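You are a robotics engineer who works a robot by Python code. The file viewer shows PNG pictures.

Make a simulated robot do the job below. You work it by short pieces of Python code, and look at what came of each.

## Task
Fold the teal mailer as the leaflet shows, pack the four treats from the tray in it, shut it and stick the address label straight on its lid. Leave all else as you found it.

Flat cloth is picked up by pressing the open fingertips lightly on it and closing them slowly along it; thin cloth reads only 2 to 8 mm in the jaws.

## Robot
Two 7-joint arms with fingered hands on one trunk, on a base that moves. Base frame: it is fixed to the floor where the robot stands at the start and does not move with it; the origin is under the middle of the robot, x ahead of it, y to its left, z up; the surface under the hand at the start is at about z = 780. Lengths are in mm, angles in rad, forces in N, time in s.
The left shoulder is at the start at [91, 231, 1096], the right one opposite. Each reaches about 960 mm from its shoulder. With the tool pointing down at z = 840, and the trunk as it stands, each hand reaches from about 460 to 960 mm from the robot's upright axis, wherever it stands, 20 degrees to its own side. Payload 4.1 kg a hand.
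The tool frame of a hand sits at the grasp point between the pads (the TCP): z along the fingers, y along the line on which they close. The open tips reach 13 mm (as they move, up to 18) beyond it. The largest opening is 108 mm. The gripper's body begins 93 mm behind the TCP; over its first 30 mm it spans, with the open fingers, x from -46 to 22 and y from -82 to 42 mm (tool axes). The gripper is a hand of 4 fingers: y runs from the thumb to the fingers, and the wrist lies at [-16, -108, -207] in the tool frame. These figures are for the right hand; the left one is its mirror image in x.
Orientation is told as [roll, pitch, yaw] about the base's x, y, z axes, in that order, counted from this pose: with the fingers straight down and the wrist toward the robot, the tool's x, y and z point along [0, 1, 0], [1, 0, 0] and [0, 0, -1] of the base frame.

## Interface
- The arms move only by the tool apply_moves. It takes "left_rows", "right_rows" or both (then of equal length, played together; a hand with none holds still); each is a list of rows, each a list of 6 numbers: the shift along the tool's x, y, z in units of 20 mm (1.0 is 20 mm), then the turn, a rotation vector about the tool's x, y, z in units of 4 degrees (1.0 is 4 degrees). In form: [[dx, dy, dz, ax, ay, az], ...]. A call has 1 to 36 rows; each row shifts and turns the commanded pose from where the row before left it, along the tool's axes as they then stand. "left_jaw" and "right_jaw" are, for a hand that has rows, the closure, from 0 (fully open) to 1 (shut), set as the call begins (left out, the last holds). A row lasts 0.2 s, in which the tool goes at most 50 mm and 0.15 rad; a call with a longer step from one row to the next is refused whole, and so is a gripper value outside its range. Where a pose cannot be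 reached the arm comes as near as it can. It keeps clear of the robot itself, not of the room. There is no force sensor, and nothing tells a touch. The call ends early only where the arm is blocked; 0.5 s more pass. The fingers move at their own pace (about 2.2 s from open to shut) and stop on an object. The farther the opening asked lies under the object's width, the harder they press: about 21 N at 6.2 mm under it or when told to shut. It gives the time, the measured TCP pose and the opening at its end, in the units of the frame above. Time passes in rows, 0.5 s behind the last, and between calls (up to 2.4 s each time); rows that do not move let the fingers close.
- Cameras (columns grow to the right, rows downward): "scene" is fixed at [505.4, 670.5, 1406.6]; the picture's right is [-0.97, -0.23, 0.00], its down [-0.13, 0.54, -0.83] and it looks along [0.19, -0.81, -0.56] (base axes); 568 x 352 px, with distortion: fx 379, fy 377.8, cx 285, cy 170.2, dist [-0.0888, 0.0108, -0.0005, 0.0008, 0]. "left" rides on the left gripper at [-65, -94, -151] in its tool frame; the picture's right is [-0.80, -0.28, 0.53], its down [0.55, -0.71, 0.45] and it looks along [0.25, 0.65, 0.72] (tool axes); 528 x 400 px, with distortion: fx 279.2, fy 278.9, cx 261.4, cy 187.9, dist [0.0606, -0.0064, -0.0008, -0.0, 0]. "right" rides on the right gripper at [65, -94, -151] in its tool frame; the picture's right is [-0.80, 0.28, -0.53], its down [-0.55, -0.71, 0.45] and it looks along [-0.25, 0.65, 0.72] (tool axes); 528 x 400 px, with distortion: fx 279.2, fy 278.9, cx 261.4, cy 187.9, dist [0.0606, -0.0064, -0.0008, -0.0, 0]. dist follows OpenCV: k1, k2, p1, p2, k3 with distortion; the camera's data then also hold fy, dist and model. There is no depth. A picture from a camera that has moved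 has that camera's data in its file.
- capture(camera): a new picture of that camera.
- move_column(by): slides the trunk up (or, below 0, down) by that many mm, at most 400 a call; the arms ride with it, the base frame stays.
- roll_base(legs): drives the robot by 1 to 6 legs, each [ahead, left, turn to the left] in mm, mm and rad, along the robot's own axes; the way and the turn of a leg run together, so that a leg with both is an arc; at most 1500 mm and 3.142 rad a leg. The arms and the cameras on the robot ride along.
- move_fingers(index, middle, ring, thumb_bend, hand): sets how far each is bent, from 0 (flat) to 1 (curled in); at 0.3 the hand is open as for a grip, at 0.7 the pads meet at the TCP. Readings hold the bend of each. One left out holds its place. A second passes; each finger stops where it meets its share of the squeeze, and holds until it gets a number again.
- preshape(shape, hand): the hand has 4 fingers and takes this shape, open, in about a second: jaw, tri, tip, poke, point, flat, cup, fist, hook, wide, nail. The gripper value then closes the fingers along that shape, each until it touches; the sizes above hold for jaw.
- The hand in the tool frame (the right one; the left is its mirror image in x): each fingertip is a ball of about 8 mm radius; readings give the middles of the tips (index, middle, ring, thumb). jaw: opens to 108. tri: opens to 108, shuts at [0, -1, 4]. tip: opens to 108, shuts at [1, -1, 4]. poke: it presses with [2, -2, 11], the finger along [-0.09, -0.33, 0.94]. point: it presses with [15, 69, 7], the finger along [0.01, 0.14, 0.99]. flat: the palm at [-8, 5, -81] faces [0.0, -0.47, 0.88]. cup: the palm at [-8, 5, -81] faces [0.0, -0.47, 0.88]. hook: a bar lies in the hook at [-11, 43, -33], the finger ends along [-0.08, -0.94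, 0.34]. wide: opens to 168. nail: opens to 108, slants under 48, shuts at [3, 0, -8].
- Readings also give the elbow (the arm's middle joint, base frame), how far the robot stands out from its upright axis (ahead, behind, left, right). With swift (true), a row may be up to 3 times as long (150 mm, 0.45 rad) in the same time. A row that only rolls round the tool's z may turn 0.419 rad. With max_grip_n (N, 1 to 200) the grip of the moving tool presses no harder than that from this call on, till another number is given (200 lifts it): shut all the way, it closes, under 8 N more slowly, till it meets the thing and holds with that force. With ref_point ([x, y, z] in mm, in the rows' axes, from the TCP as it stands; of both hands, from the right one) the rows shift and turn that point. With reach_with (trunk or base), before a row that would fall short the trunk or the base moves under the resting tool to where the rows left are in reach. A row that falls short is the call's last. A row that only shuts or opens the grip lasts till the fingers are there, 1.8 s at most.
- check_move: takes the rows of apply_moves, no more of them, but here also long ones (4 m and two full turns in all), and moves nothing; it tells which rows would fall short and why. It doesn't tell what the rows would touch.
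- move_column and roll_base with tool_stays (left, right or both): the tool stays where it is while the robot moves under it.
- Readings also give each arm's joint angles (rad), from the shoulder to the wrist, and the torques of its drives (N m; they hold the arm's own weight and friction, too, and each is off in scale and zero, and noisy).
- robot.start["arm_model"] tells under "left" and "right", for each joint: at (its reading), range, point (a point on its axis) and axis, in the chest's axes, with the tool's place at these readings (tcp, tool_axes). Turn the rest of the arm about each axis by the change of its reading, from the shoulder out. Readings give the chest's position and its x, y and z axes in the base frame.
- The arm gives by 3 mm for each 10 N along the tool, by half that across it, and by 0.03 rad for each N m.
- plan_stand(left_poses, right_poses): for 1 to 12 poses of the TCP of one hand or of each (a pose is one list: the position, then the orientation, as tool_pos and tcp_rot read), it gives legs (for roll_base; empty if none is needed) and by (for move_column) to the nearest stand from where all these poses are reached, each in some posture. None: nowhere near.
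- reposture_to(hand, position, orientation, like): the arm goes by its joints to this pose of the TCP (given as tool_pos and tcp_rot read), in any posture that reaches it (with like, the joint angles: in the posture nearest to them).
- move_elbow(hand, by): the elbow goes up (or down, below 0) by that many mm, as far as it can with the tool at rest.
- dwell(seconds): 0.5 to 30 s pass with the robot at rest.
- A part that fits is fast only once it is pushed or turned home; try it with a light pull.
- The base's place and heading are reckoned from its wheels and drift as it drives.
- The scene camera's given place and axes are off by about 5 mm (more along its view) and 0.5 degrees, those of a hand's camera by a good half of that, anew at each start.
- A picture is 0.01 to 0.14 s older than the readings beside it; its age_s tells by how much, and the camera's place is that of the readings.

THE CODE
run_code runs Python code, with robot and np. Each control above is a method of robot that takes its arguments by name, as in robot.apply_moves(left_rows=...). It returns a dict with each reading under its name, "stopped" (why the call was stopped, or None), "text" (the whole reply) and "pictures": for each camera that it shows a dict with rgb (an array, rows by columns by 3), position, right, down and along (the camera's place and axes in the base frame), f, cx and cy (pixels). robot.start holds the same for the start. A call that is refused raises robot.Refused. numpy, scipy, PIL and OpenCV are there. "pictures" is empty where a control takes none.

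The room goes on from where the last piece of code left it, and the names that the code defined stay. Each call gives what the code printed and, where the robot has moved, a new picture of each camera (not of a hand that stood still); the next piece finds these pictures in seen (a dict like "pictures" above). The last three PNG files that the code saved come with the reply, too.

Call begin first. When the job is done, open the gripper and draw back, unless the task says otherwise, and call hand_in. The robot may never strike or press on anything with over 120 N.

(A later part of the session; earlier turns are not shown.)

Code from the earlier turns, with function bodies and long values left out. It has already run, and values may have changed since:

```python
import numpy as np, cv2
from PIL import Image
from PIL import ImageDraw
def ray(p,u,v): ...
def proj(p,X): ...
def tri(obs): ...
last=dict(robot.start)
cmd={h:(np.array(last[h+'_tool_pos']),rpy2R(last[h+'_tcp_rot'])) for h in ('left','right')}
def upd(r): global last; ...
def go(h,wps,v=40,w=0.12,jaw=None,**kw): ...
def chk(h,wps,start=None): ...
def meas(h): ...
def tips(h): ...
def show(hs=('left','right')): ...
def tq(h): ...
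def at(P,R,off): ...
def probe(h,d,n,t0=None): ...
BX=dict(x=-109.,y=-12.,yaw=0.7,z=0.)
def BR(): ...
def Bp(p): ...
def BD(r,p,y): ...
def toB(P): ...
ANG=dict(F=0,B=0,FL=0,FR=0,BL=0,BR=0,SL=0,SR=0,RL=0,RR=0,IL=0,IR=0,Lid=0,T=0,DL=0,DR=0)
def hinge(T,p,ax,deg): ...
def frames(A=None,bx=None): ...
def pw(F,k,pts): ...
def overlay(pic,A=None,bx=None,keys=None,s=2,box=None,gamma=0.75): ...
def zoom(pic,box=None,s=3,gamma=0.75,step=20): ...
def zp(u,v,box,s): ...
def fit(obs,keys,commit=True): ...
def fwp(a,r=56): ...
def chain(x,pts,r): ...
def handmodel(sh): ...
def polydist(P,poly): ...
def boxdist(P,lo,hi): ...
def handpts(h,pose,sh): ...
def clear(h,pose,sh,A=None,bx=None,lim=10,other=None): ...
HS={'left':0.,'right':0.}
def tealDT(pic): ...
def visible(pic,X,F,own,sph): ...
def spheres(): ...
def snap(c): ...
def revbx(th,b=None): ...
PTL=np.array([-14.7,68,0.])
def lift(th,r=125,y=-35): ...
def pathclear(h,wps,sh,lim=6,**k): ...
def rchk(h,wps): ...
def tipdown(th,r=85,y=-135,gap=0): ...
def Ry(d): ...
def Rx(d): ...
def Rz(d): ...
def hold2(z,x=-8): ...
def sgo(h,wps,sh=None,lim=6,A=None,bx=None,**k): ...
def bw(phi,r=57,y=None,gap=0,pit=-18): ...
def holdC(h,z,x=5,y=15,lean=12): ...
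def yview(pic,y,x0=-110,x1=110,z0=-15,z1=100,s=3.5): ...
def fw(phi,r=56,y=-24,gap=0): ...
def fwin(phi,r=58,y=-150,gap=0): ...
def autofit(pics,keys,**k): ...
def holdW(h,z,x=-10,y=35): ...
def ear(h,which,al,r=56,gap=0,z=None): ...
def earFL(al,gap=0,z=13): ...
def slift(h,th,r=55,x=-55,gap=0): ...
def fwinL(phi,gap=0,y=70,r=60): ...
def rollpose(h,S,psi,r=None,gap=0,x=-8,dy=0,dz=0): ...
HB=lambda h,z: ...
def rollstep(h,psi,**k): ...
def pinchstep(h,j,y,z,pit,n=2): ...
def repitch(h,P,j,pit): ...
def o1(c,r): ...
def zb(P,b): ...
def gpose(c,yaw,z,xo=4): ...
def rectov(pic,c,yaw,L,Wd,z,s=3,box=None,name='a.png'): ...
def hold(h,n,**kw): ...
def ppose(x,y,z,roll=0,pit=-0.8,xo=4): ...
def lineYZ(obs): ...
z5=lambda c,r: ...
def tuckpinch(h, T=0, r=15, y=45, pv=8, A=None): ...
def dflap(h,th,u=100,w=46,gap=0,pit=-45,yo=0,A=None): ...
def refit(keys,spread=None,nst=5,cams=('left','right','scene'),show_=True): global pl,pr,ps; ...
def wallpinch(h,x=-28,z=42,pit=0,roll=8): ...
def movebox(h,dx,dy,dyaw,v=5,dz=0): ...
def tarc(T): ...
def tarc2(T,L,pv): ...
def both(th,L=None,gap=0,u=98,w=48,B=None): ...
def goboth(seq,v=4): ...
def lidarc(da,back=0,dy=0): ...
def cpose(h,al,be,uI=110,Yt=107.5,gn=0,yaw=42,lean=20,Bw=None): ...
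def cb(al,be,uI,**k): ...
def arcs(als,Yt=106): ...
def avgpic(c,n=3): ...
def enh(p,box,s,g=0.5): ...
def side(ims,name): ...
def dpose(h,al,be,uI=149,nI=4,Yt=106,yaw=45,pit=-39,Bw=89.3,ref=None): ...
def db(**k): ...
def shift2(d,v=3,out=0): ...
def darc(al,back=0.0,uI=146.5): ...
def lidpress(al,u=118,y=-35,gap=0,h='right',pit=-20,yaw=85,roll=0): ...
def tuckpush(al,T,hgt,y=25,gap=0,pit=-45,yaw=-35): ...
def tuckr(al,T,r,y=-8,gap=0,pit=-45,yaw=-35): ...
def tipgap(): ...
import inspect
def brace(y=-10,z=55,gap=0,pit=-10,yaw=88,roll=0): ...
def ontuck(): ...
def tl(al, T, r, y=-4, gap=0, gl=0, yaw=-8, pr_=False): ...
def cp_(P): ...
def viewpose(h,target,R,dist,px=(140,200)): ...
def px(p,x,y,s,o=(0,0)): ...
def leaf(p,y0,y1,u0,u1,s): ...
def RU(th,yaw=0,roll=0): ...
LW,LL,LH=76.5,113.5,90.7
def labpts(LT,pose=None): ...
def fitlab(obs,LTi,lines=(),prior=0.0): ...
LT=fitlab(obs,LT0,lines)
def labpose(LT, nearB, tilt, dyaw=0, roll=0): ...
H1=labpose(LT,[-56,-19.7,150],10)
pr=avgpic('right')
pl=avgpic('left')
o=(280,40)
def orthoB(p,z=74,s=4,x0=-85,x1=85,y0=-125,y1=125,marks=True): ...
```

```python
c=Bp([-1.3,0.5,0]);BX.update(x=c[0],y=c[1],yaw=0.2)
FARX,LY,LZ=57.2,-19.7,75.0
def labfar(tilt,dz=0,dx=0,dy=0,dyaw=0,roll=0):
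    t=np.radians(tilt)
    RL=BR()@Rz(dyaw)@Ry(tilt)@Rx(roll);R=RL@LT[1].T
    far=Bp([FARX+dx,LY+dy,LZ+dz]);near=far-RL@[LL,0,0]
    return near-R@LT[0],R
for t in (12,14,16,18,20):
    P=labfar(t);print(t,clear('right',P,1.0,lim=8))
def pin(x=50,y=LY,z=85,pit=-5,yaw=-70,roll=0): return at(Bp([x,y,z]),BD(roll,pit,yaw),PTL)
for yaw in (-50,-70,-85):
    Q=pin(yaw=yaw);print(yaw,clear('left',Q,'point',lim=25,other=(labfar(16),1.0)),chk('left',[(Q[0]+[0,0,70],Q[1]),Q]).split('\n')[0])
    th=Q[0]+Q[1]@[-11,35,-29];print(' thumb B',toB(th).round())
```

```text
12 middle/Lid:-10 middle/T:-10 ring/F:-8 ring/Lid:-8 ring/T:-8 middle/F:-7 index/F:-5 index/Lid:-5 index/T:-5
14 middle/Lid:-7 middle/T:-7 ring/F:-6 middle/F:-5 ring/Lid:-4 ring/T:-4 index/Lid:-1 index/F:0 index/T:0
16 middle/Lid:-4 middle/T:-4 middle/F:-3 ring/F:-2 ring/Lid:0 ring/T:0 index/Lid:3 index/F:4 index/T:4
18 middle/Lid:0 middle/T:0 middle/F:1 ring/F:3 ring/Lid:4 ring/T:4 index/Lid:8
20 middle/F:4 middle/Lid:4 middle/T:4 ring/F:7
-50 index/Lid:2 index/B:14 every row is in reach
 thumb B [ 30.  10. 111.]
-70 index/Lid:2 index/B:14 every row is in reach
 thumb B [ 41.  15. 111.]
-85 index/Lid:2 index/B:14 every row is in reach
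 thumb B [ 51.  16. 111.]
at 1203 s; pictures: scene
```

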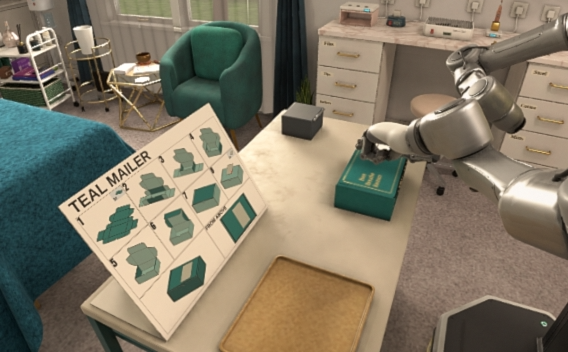

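```python
sgo('right',[labfar(20,dz=30),labfar(20,dz=8)],sh=1.0,v=6,w=0.04)
HS['right']=1.0
Q=pin(x=51,z=125,yaw=-70)
sgo('left',[(Q[0]+[0,70,70],Q[1]),Q],v=25,w=0.1,lim=15)
show()
pr=avgpic('right');pl=avgpic('left')
print({k:toB(v).round(1) for k,v in labpts(LT).items()})
def labov(p,s,box,LT_=None):
    im=zoom(p,None,s);d=ImageDraw.Draw(im);P=labpts(LT_ or LT)
    d.line([tuple((proj(p,P[k][None])[0]+.5)*s) for k in ('NL','NR','FR','FL','NL')],fill=(255,0,0))
    Tg=[Bp([x,y,74.5]) for x,y in ((-56.3,18.5),(-56.3,-58),(57.2,-58),(57.2,18.5),(-56.3,18.5))]
    d.line([tuple((proj(p,t[None])[0]+.5)*s) for t in Tg],fill=(255,255,255))
    return im.crop([int(a*s) for a in box])
labov(pr,4,(40,100,340,360)).save('a.png');labov(pl,4,(220,130,528,400)).save('b.png')
```

```text
right steps 5 []
every row is in reach
left steps 18 []
every row is in reach
left pos [-22.5  34.7 116.4] rpy [  0.3  -4.8 -69.7] err [ 0.8  0.4 -2.7] [ 0.3 -0.3  0.1] w 0.0 elb [-200.  407.  500.] q [ 1.48  0.85 -1.96  1.88  0.85 -0.19  0.66]
right pos [-104.8  -34.6  116. ] rpy [-10.6  64.1 167.4] err [ 2.  -0.7 -0.2] [-0.1 -0.1  0.1] w 0.1 elb [-247. -366.  272.] q [ 0.89  0.53 -1.43  2.24  0.44 -1.7  -1.29]
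t 1209.1 stopped None
{'NL': array([-47.5,  17.9, 121.5]), 'NR': array([-47.5, -58.6, 121.7]), 'FL': array([59.2, 17.9, 82.9]), 'FR': array([ 59.3, -58.6,  83.1]), 'HL': array([37.8, 17.9, 90.7]), 'HR': array([ 37.9, -58.6,  90.9])}
at 1209 s; pictures: scene, right, left, a.png, b.png
```

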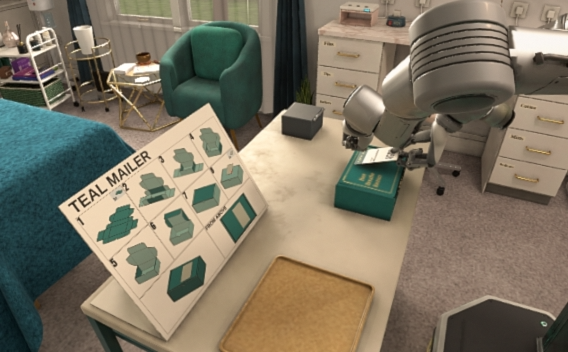

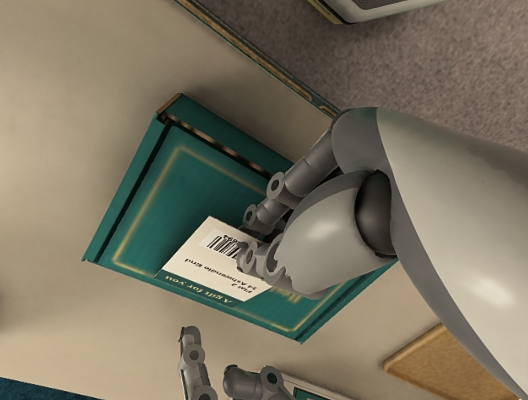

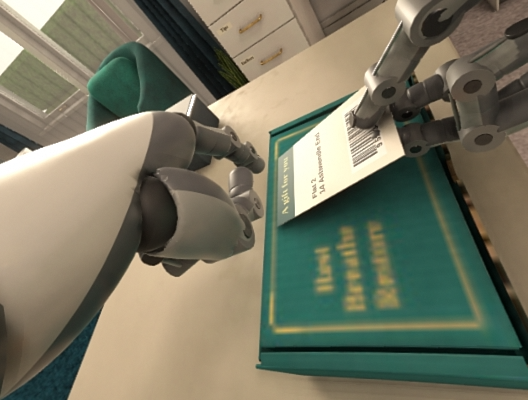

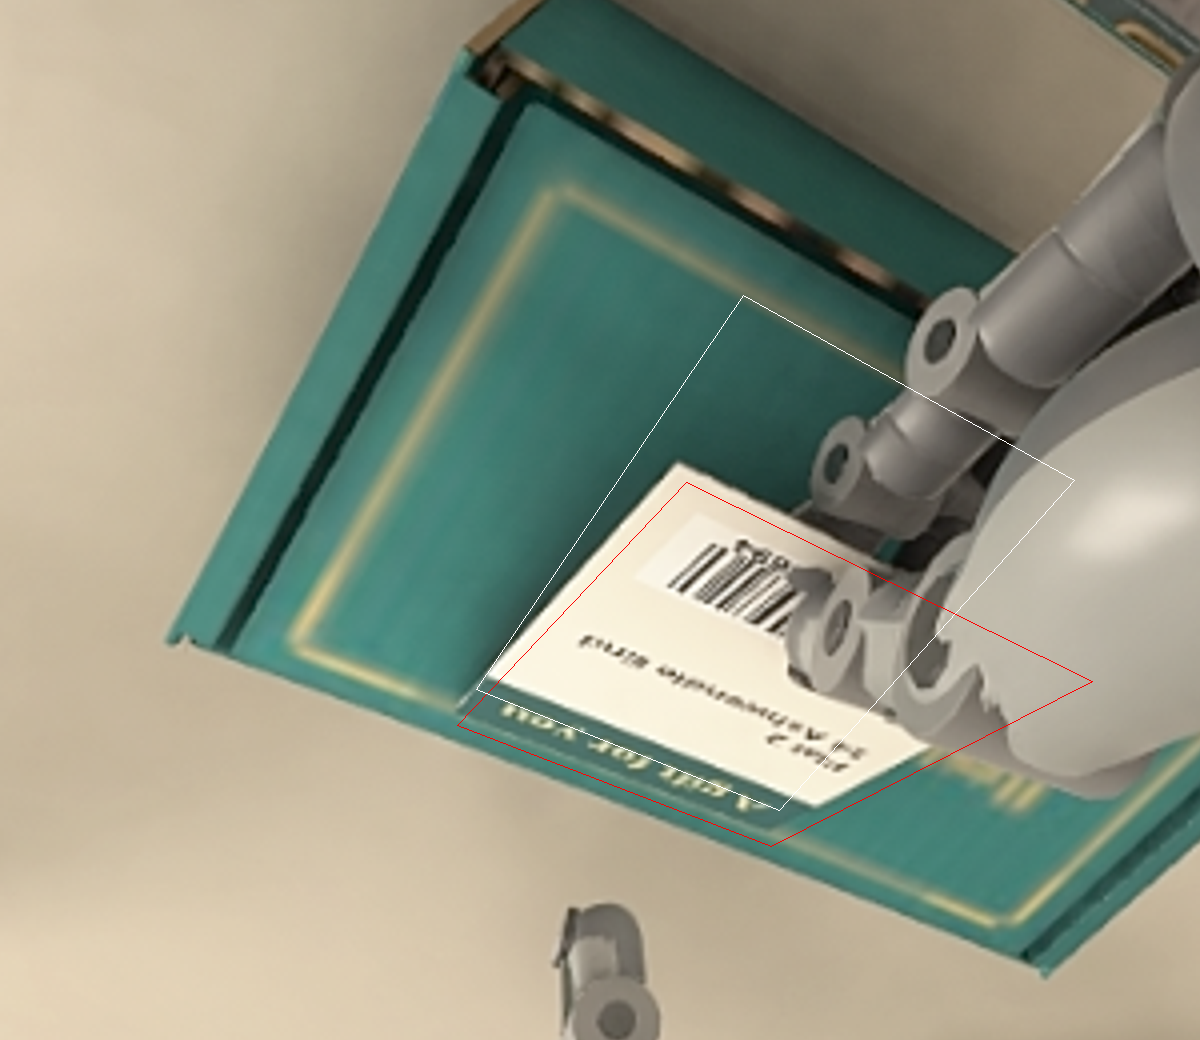

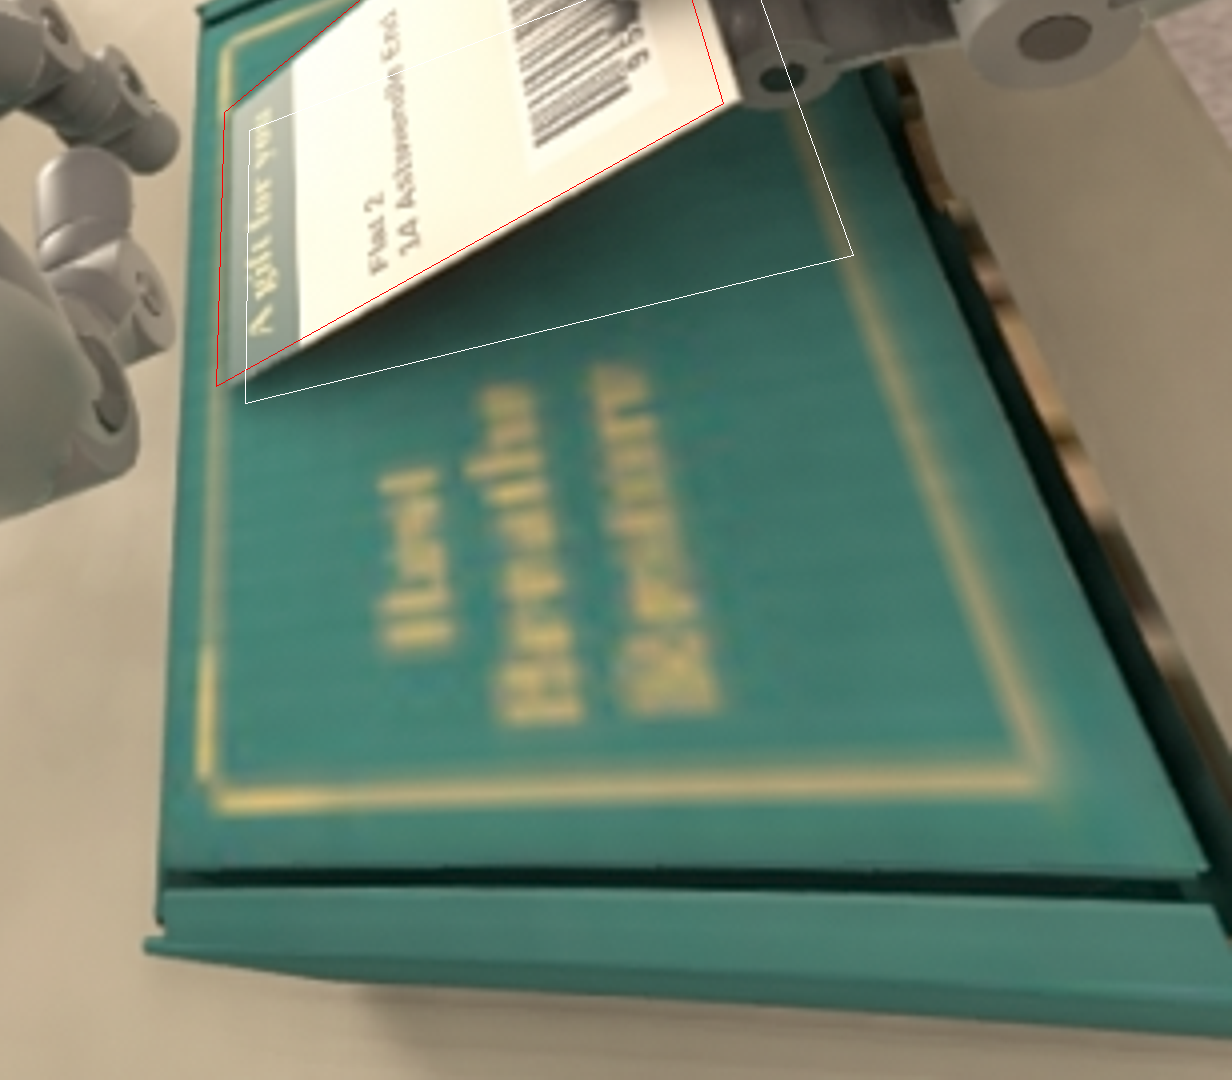

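```python
side([orthoB(pr,z=74.5,s=3),orthoB(pl,z=74.5,s=3)],'a.png')
zoom(pl,(255,110,345,240),9).save('b.png');zoom(pr,(130,250,270,325),9).save('c.png')
print(pl.keys())
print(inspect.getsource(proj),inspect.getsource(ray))
```

```text
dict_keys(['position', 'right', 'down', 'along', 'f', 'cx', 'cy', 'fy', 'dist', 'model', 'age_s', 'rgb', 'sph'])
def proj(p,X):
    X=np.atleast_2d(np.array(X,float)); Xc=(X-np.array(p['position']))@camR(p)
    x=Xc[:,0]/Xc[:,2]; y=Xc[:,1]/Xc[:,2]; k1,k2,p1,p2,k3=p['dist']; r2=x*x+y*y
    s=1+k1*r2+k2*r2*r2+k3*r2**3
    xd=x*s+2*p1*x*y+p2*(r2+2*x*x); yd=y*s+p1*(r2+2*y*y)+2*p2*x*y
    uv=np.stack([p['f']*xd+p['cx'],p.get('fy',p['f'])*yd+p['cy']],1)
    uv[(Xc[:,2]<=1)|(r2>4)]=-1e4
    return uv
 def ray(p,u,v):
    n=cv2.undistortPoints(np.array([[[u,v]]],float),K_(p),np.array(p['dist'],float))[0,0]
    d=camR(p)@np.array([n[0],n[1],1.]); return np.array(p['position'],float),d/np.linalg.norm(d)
at 1209 s; pictures: a.png, b.png, c.png
```

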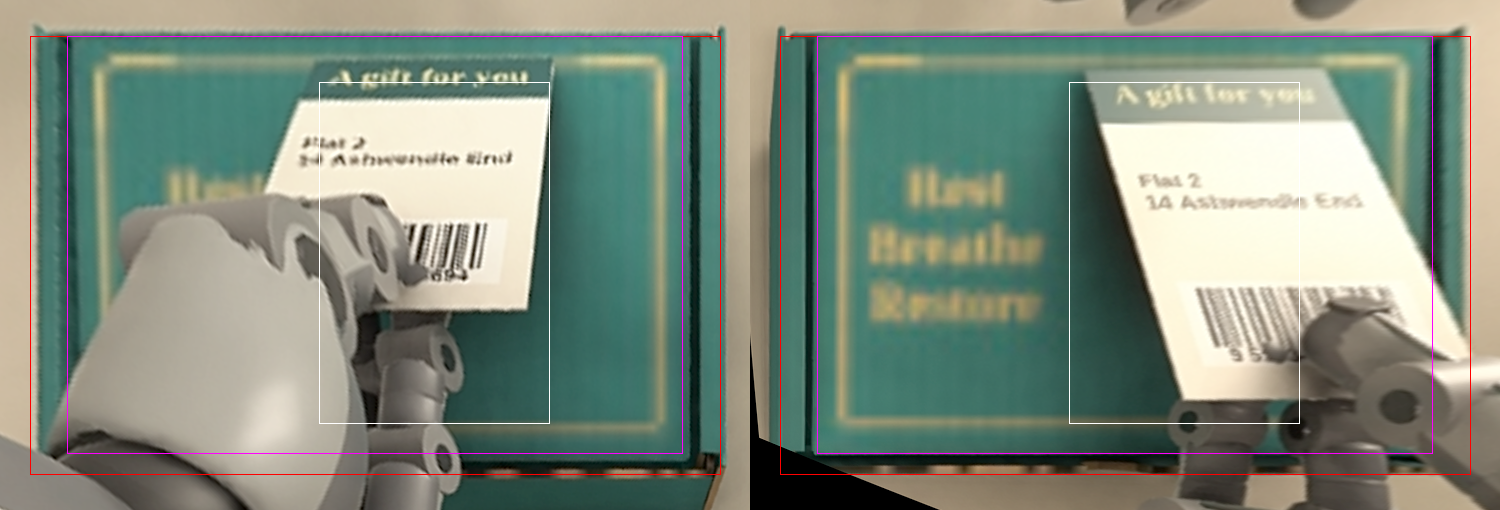

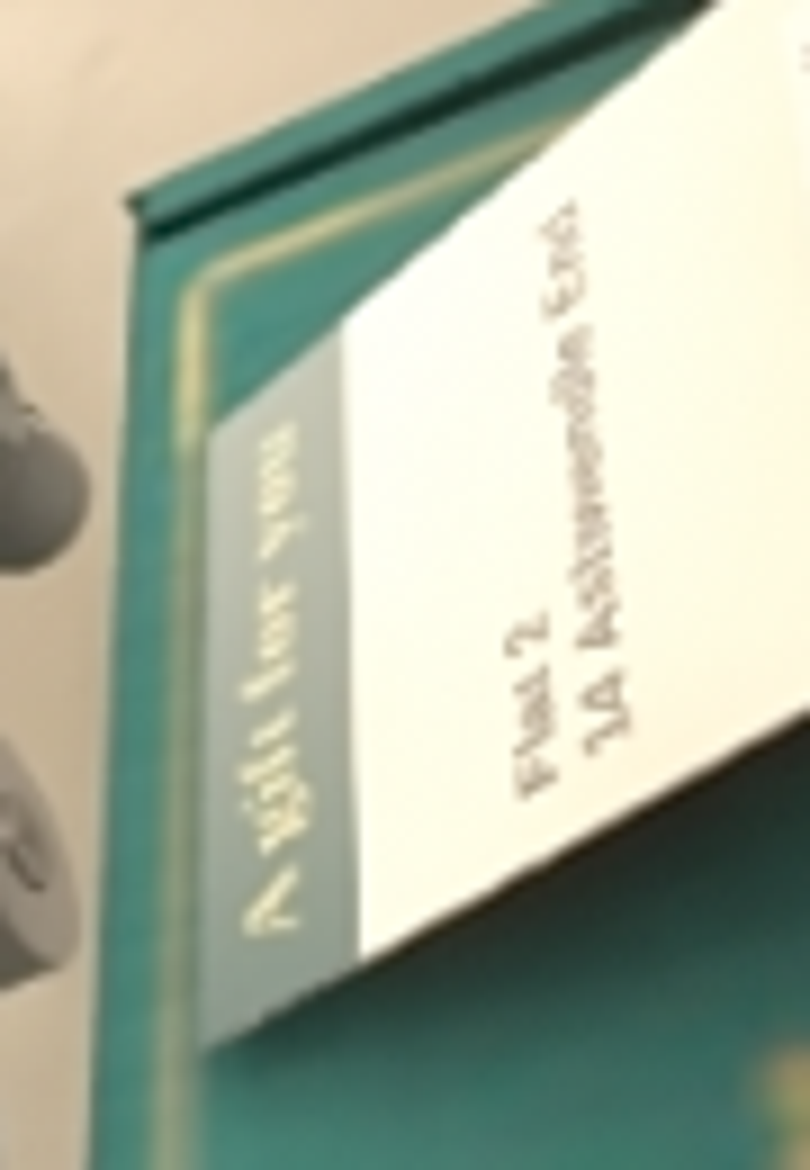

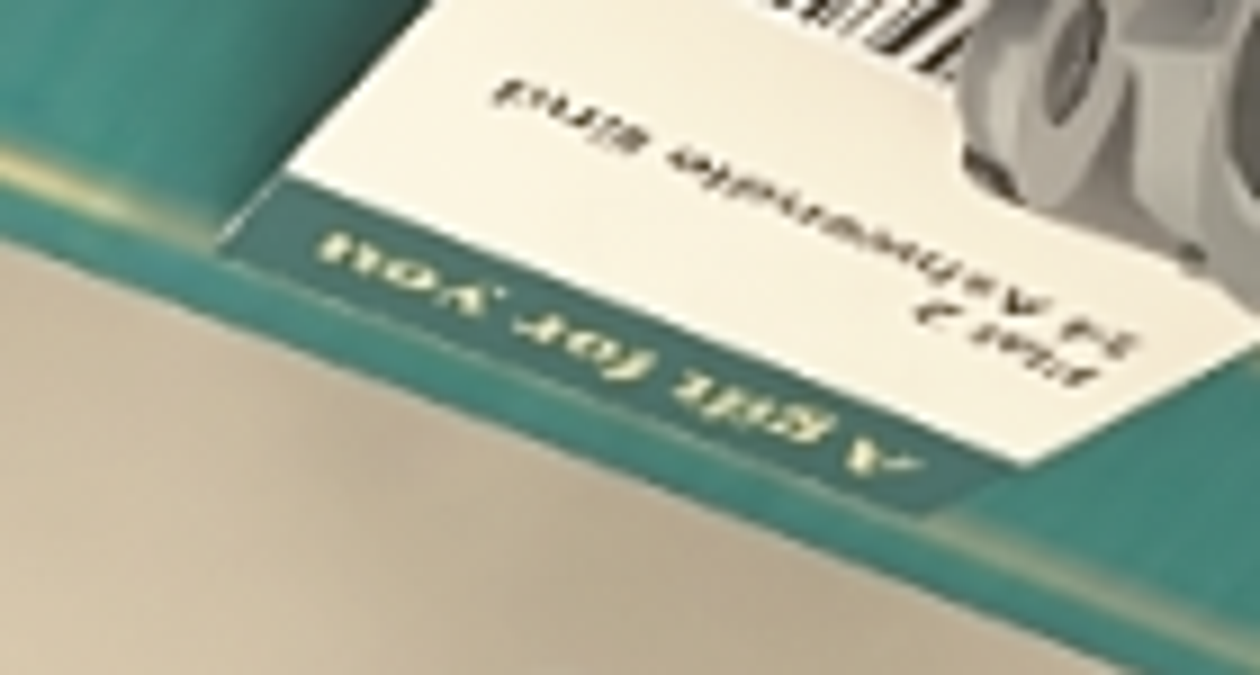

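```python
oL=(255,110);oR=(130,250)
G_={}
for k,a,b in [('FL',px(pl,198,1052,9,oL),px(pr,925,515,9,oR)),('FR',px(pl,210,430,9,oL),px(pr,216,250,9,oR)),('HL',px(pl,360,958,9,oL),px(pr,1025,465,9,oR)),('HR',px(pl,341,320,9,oL),px(pr,290,172,9,oR)),
  ('goldBR',px(pl,195,280,9,oL),px(pr,297,647,4,(40,100))),('goldBL',px(pl,205,800,4,(220,130)),px(pr,1008,925,4,(40,100))),('boxBR',px(pl,125,200,9,oL),px(pr,168,643,4,(40,100))),('boxBL',px(pl,145,943,4,(220,130)),px(pr,1046,977,4,(40,100)))]:
    X,e=tri([a,b]);G_[k]=toB(X);print(k,toB(X).round(1),e)
```

```text
FL [58.2 16.9 79.7] [0.2, 0.2]
FR [ 58.2 -60.2  80.8] [0.0, 0.0]
HL [37.1 16.4 87.9] [0.3, 0.3]
HR [ 37.3 -60.1  88.6] [0.0, 0.0]
goldBR [ 65.8 -94.1  73. ] [0.1, 0.1]
goldBL [65.7 93.2 72.8] [0.1, 0.1]
boxBR [  78.2 -116.1   72. ] [0.5, 0.5]
boxBL [ 76.6 114.1  73.6] [0.2, 0.2]
at 1209 s; pictures: none, as the robot has not moved
```

```python
go('right',[labfar(20,dz=5,dx=1,dy=1.5,roll=0.5),labfar(20,dz=1.7,dx=1,dy=1.5,roll=0.5)],v=1.5,w=0.02)
upd(robot.dwell(seconds=0.5))
show(['right'])
pr=avgpic('right');pl=avgpic('left')
side([orthoB(pr,z=73.5,s=3),orthoB(pl,z=73.5,s=3)],'a.png')
zoom(pl,(255,110,345,240),9).save('b.png');zoom(pr,(130,250,270,325),9).save('c.png')
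```

```text
right pos [-104.4  -33.7  110. ] rpy [-11.5  63.8 166.3] err [ 1.3 -1.2  0.1] [-0.2  0.  -0. ] w 0.1 elb [-248. -364.  271.] q [ 0.89  0.52 -1.43  2.22  0.43 -1.69 -1.29]
t 1211.3 stopped None
at 1211 s; pictures: scene, right, a.png, b.png, c.png
```

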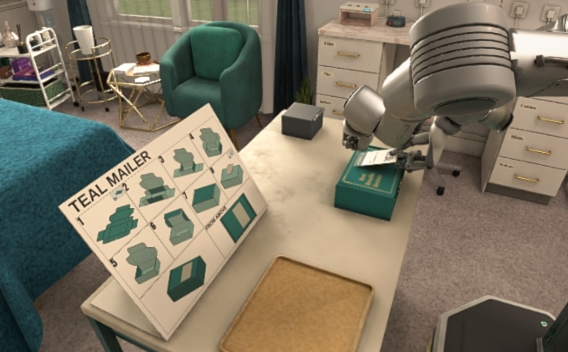

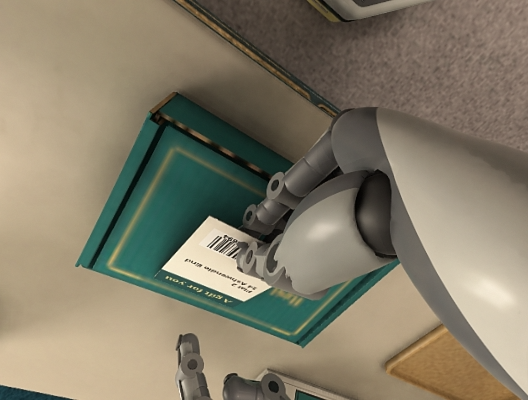

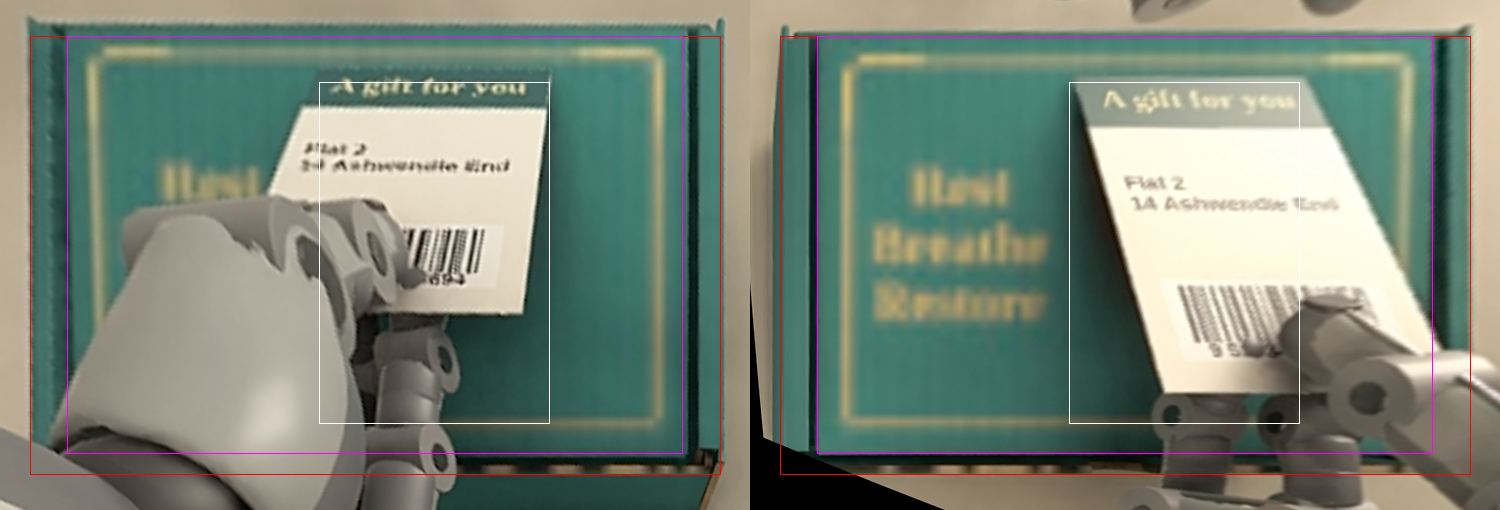

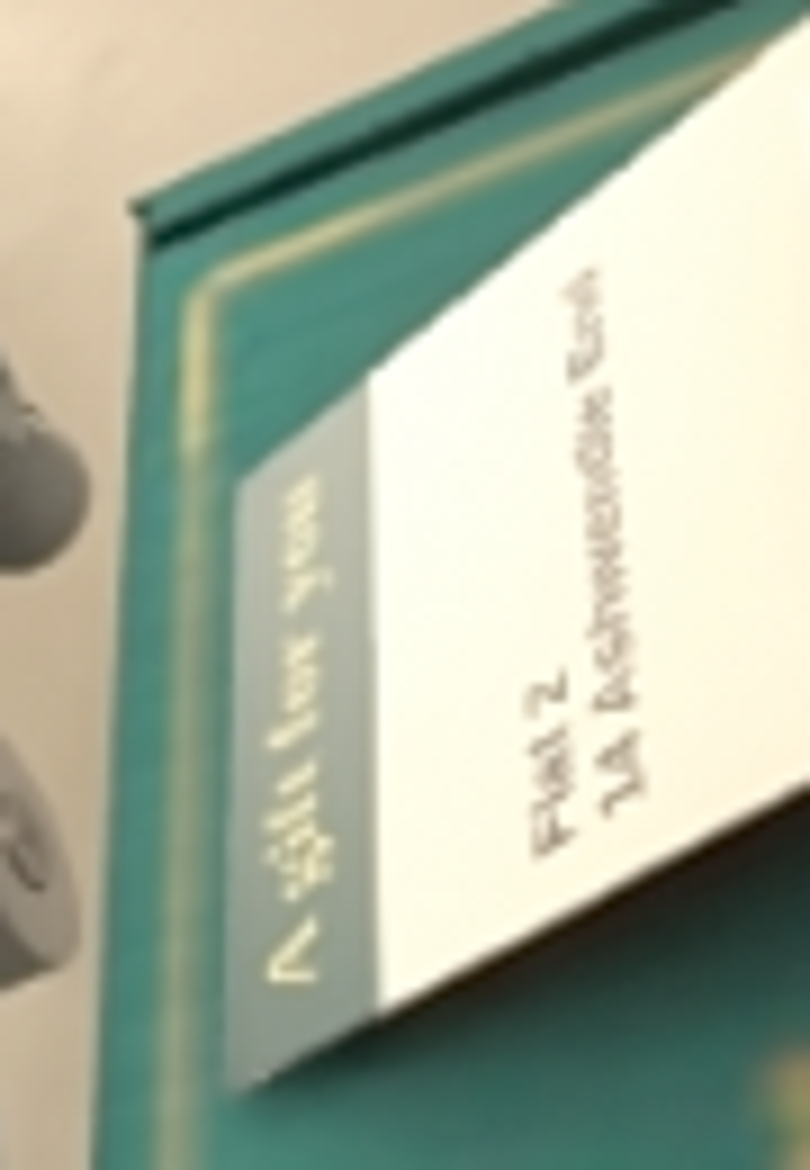

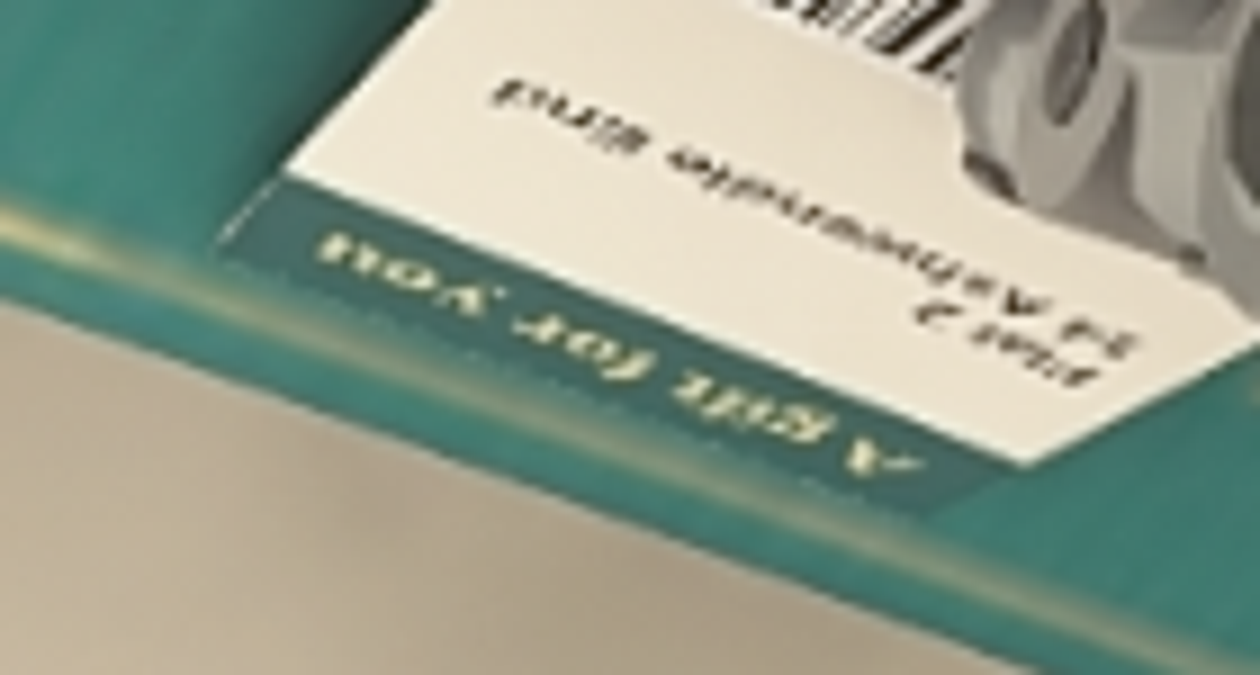

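```python
print(toB(tips('left')[0]).round(1),last['left_fingertips'][0])
e=meas('left')[0]-cmd['left'][0];print(e)
Q=pin(x=52.3,y=-20.5,z=92,yaw=-70);Q=(Q[0]-[0.8,0.4,-2.5],Q[1])
go('left',[Q],v=5);upd(robot.dwell(seconds=0.5))
print(toB(tips('left')[0]).round(1))
pr=avgpic('right');pl=avgpic('left')
zoom(pl,(220,100,345,240),7).save('b.png');zoom(pr,(130,250,270,345),9).save('c.png')
```

```text
[ 52.3 -19.6 122.7] [-14.4, 68.3, -0.2]
[ 0.85931263  0.22481231 -2.37340949]
[ 53.8 -20.8  91.4]
at 1214 s; pictures: scene, left, b.png, c.png
```

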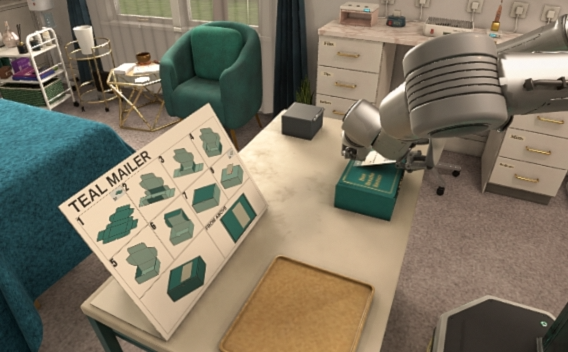

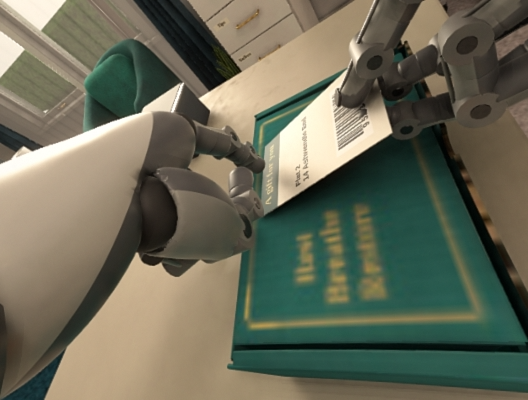

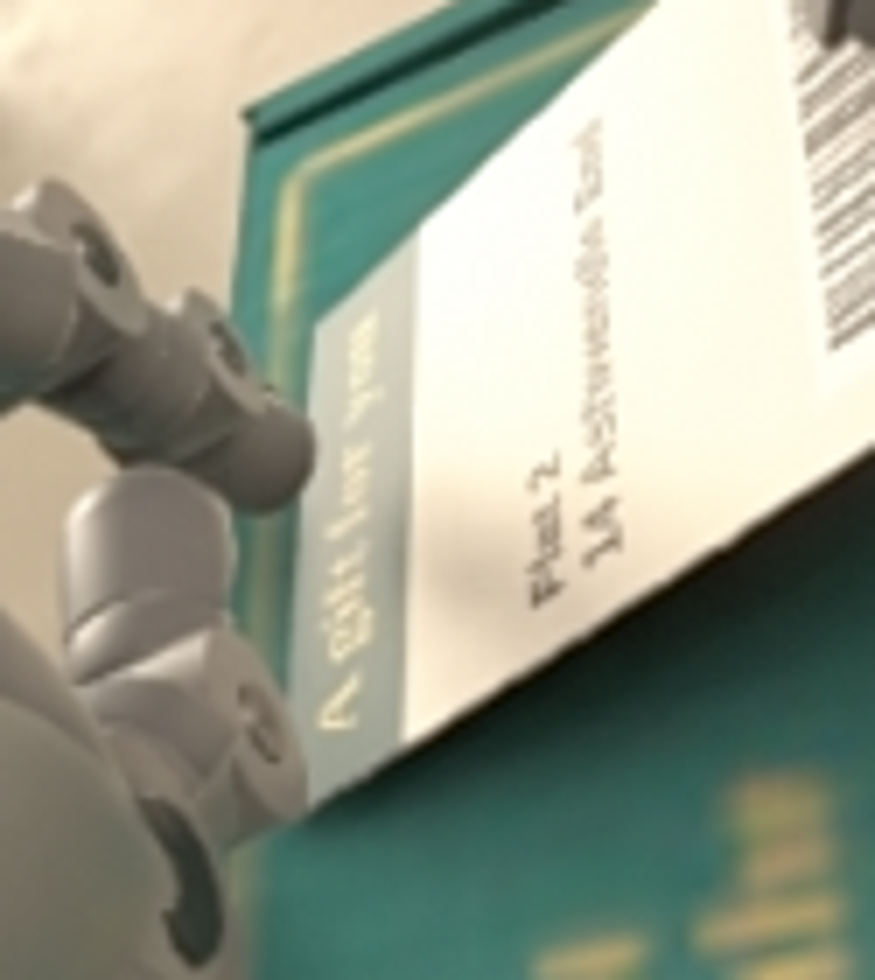

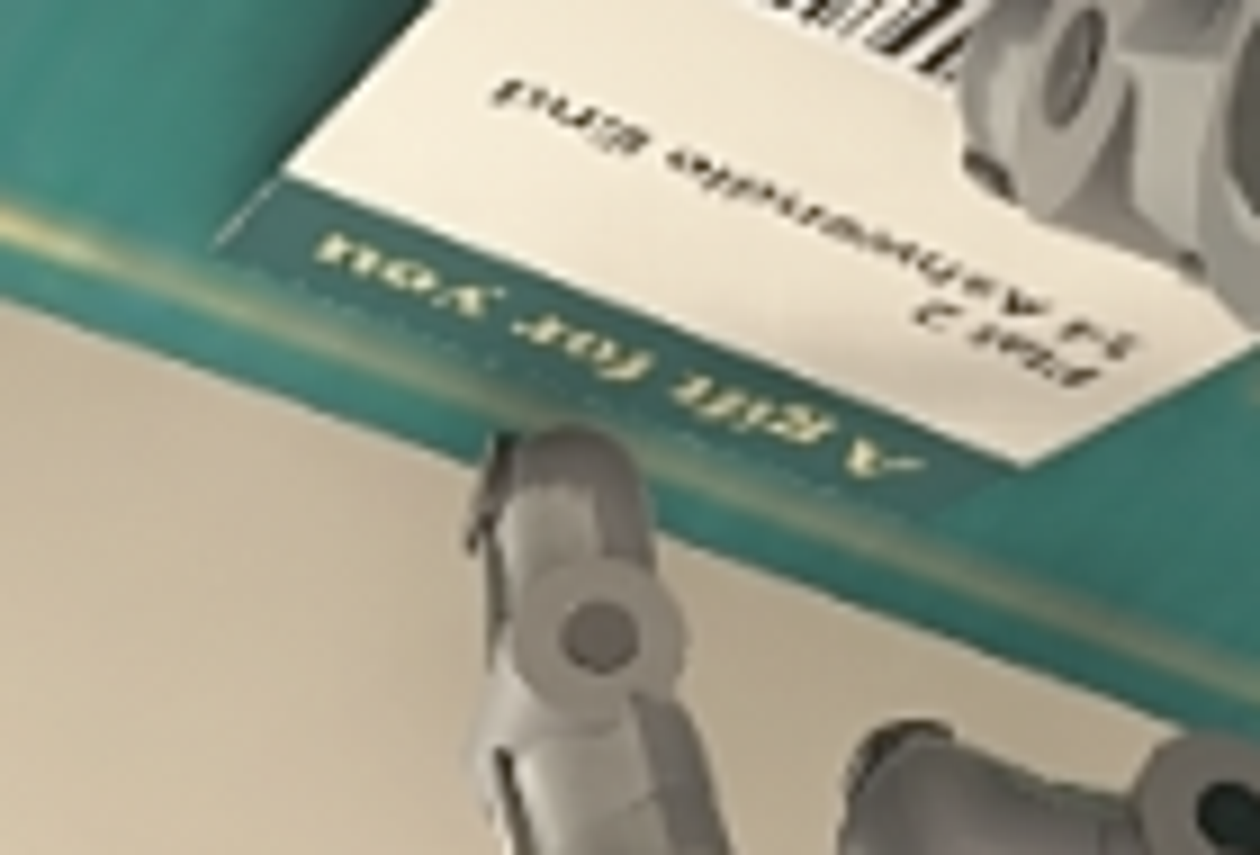

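```python
oL=(220,100)
for k,a,b in [('ball',px(pl,266,462,7,oL),px(pr,578,495,9,oR)),('FR',px(pl,315,325,7,oL),px(pr,216,250,9,oR)),('HL',px(pl,403,740,7,oL),px(pr,1025,465,9,oR)),('HR',px(pl,419,222,7,oL),px(pr,290,172,9,oR))]:
    X,e=tri([a,b]);print(k,toB(X).round(1),e)
print(toB(tips('left')[0]).round(1))
```

```text
ball [ 54.2 -20.7  90.6] [0.5, 0.5]
FR [ 59.7 -58.3  74.7] [0.2, 0.2]
HL [38.9 18.  83.1] [0.3, 0.3]
HR [ 38.3 -58.3  83.3] [0.1, 0.1]
[ 53.8 -20.8  91.4]
at 1214 s; pictures: none, as the robot has not moved
```

```python
p,R=cmd['left'];go('left',[(p+[-2.2,0.3,-2],R)],v=2)
t0=tq('left');probe('left',[0,0,-1.5],3,t0)
print(toB(tips('left')[0]).round(1),last['right_fingertips'])
pr=avgpic('right');pl=avgpic('left')
zoom(pl,(220,40,470,260),4).save('b.png');zoom(pr,(130,200,290,345),7).save('c.png')
```

```text
[-25.   33.4  85.1] err [ 1.7  0.6 -1.9] idx [-13.2 -34.8  89.4] th [-23.2   0.4 115.4] F [ 1.7  1.4 -1. ]
[-25.   33.4  83.6] err [ 2.7 -0.4 -2.9] idx [-12.2 -35.8  86.8] th [-22.1  -0.6 112.8] F [ 1.3 -0.3 -1.9]
[-25.   33.4  82.1] err [ 1.7 -1.  -3.1] idx [-13.2 -36.4  85.1] th [-23.2  -1.2 111.1] F [ 2.  -1.5 -2.9]
[ 51.5 -21.7  85.1] [[10.2, 3.7, 4.7], [-9.5, 6.2, 3.5], [-26.6, -5.9, -68.5], [1.3, -8.9, 3.0]]
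at 1217 s; pictures: scene, left, b.png, c.png
```

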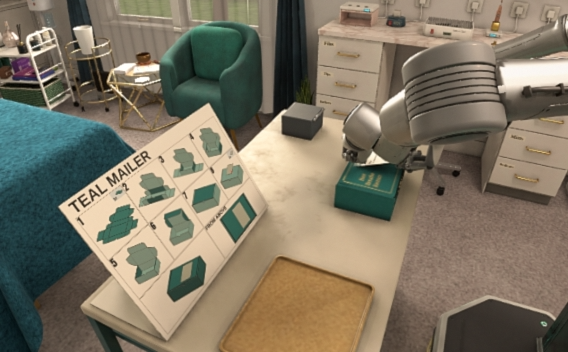

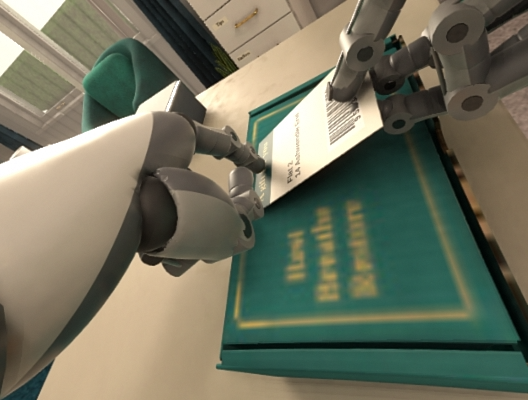

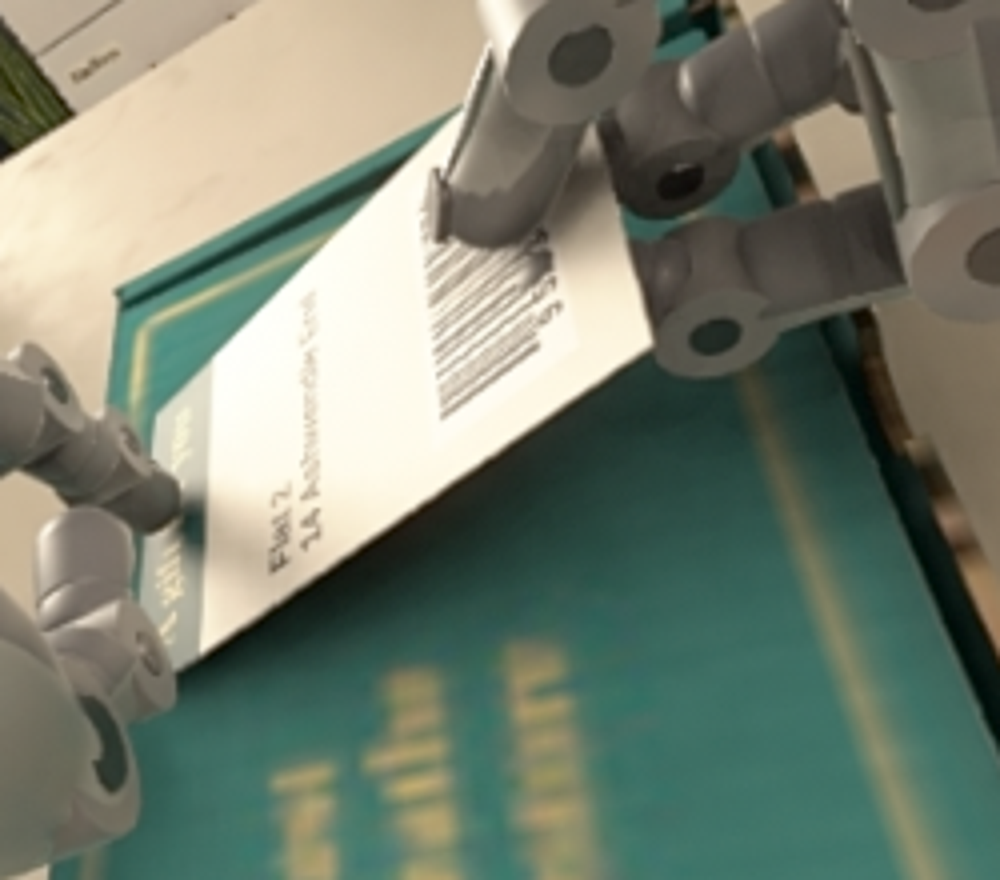

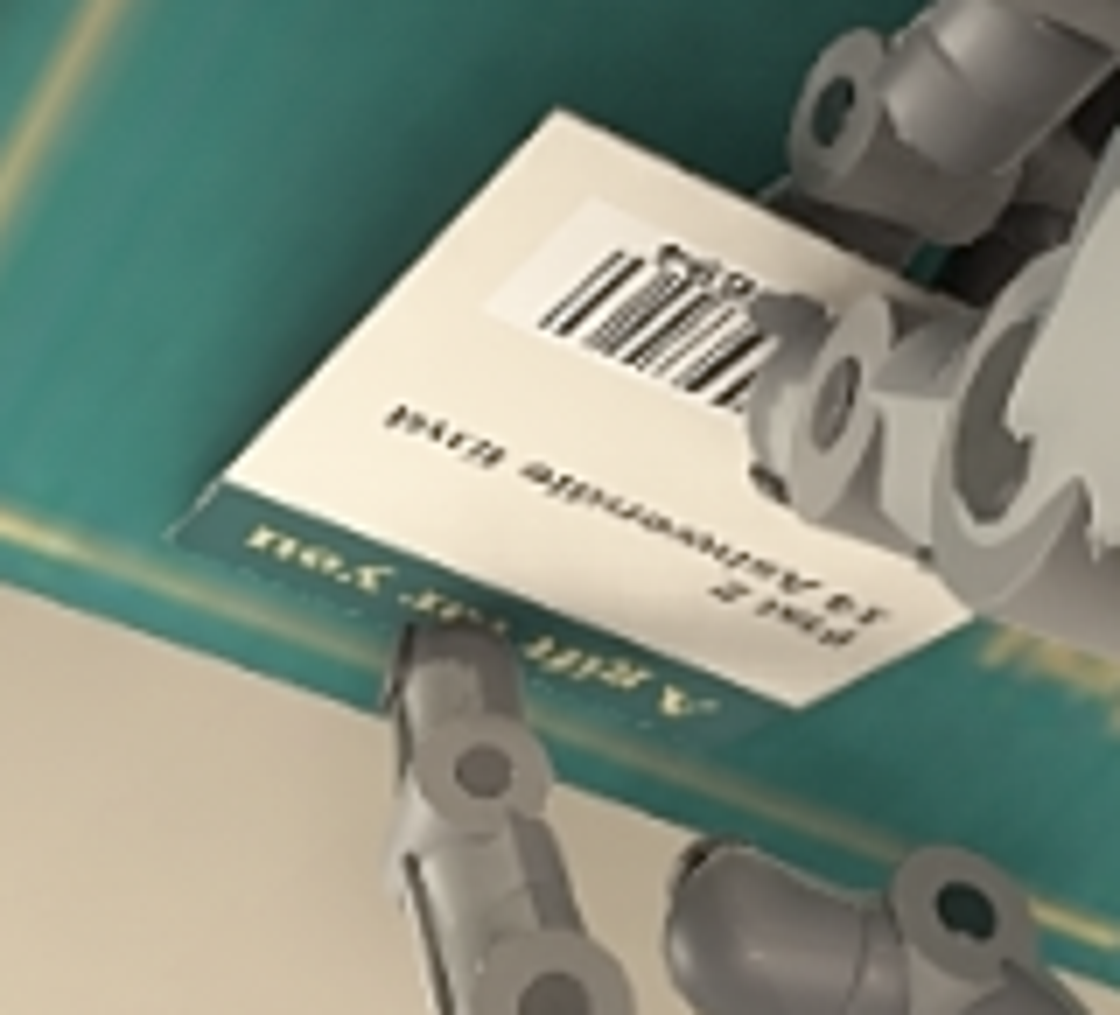

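```python
probe('left',[0,0,-1.5],1,t0)
print(toB(tips('left')[0]).round(1),last['left_fingertips'][0],last['right_bend'])
pa=avgpic('right')
r=upd(robot.move_fingers(thumb_bend=0.55,hand='right'))
print(last['right_fingertips'],last['right_bend'])
pr=avgpic('right');pl=avgpic('left')
zoom(pl,(220,0,500,260),4).save('b.png');side([zoom(pa,(130,200,290,345),5),zoom(pr,(130,200,290,345),5)],'c.png')
```

```text
[-25.   33.4  80.6] err [ 1.6 -0.6 -1.9] idx [-13.3 -36.   84.9] th [-23.3  -0.8 110.9] F [ 2.3 -0.6 -1.8]
[ 51.5 -21.3  84.9] [-14.4, 68.3, -0.2] [0.7, 0.7, 1.0, 0.7]
[[8.2, -1.3, 2.7], [-9.5, 6.2, 3.5], [-26.6, -5.9, -68.5], [-1.1, -22.1, 3.3]] [0.71, 0.7, 1.0, 0.61]
at 1219 s; pictures: scene, right, b.png, c.png
```

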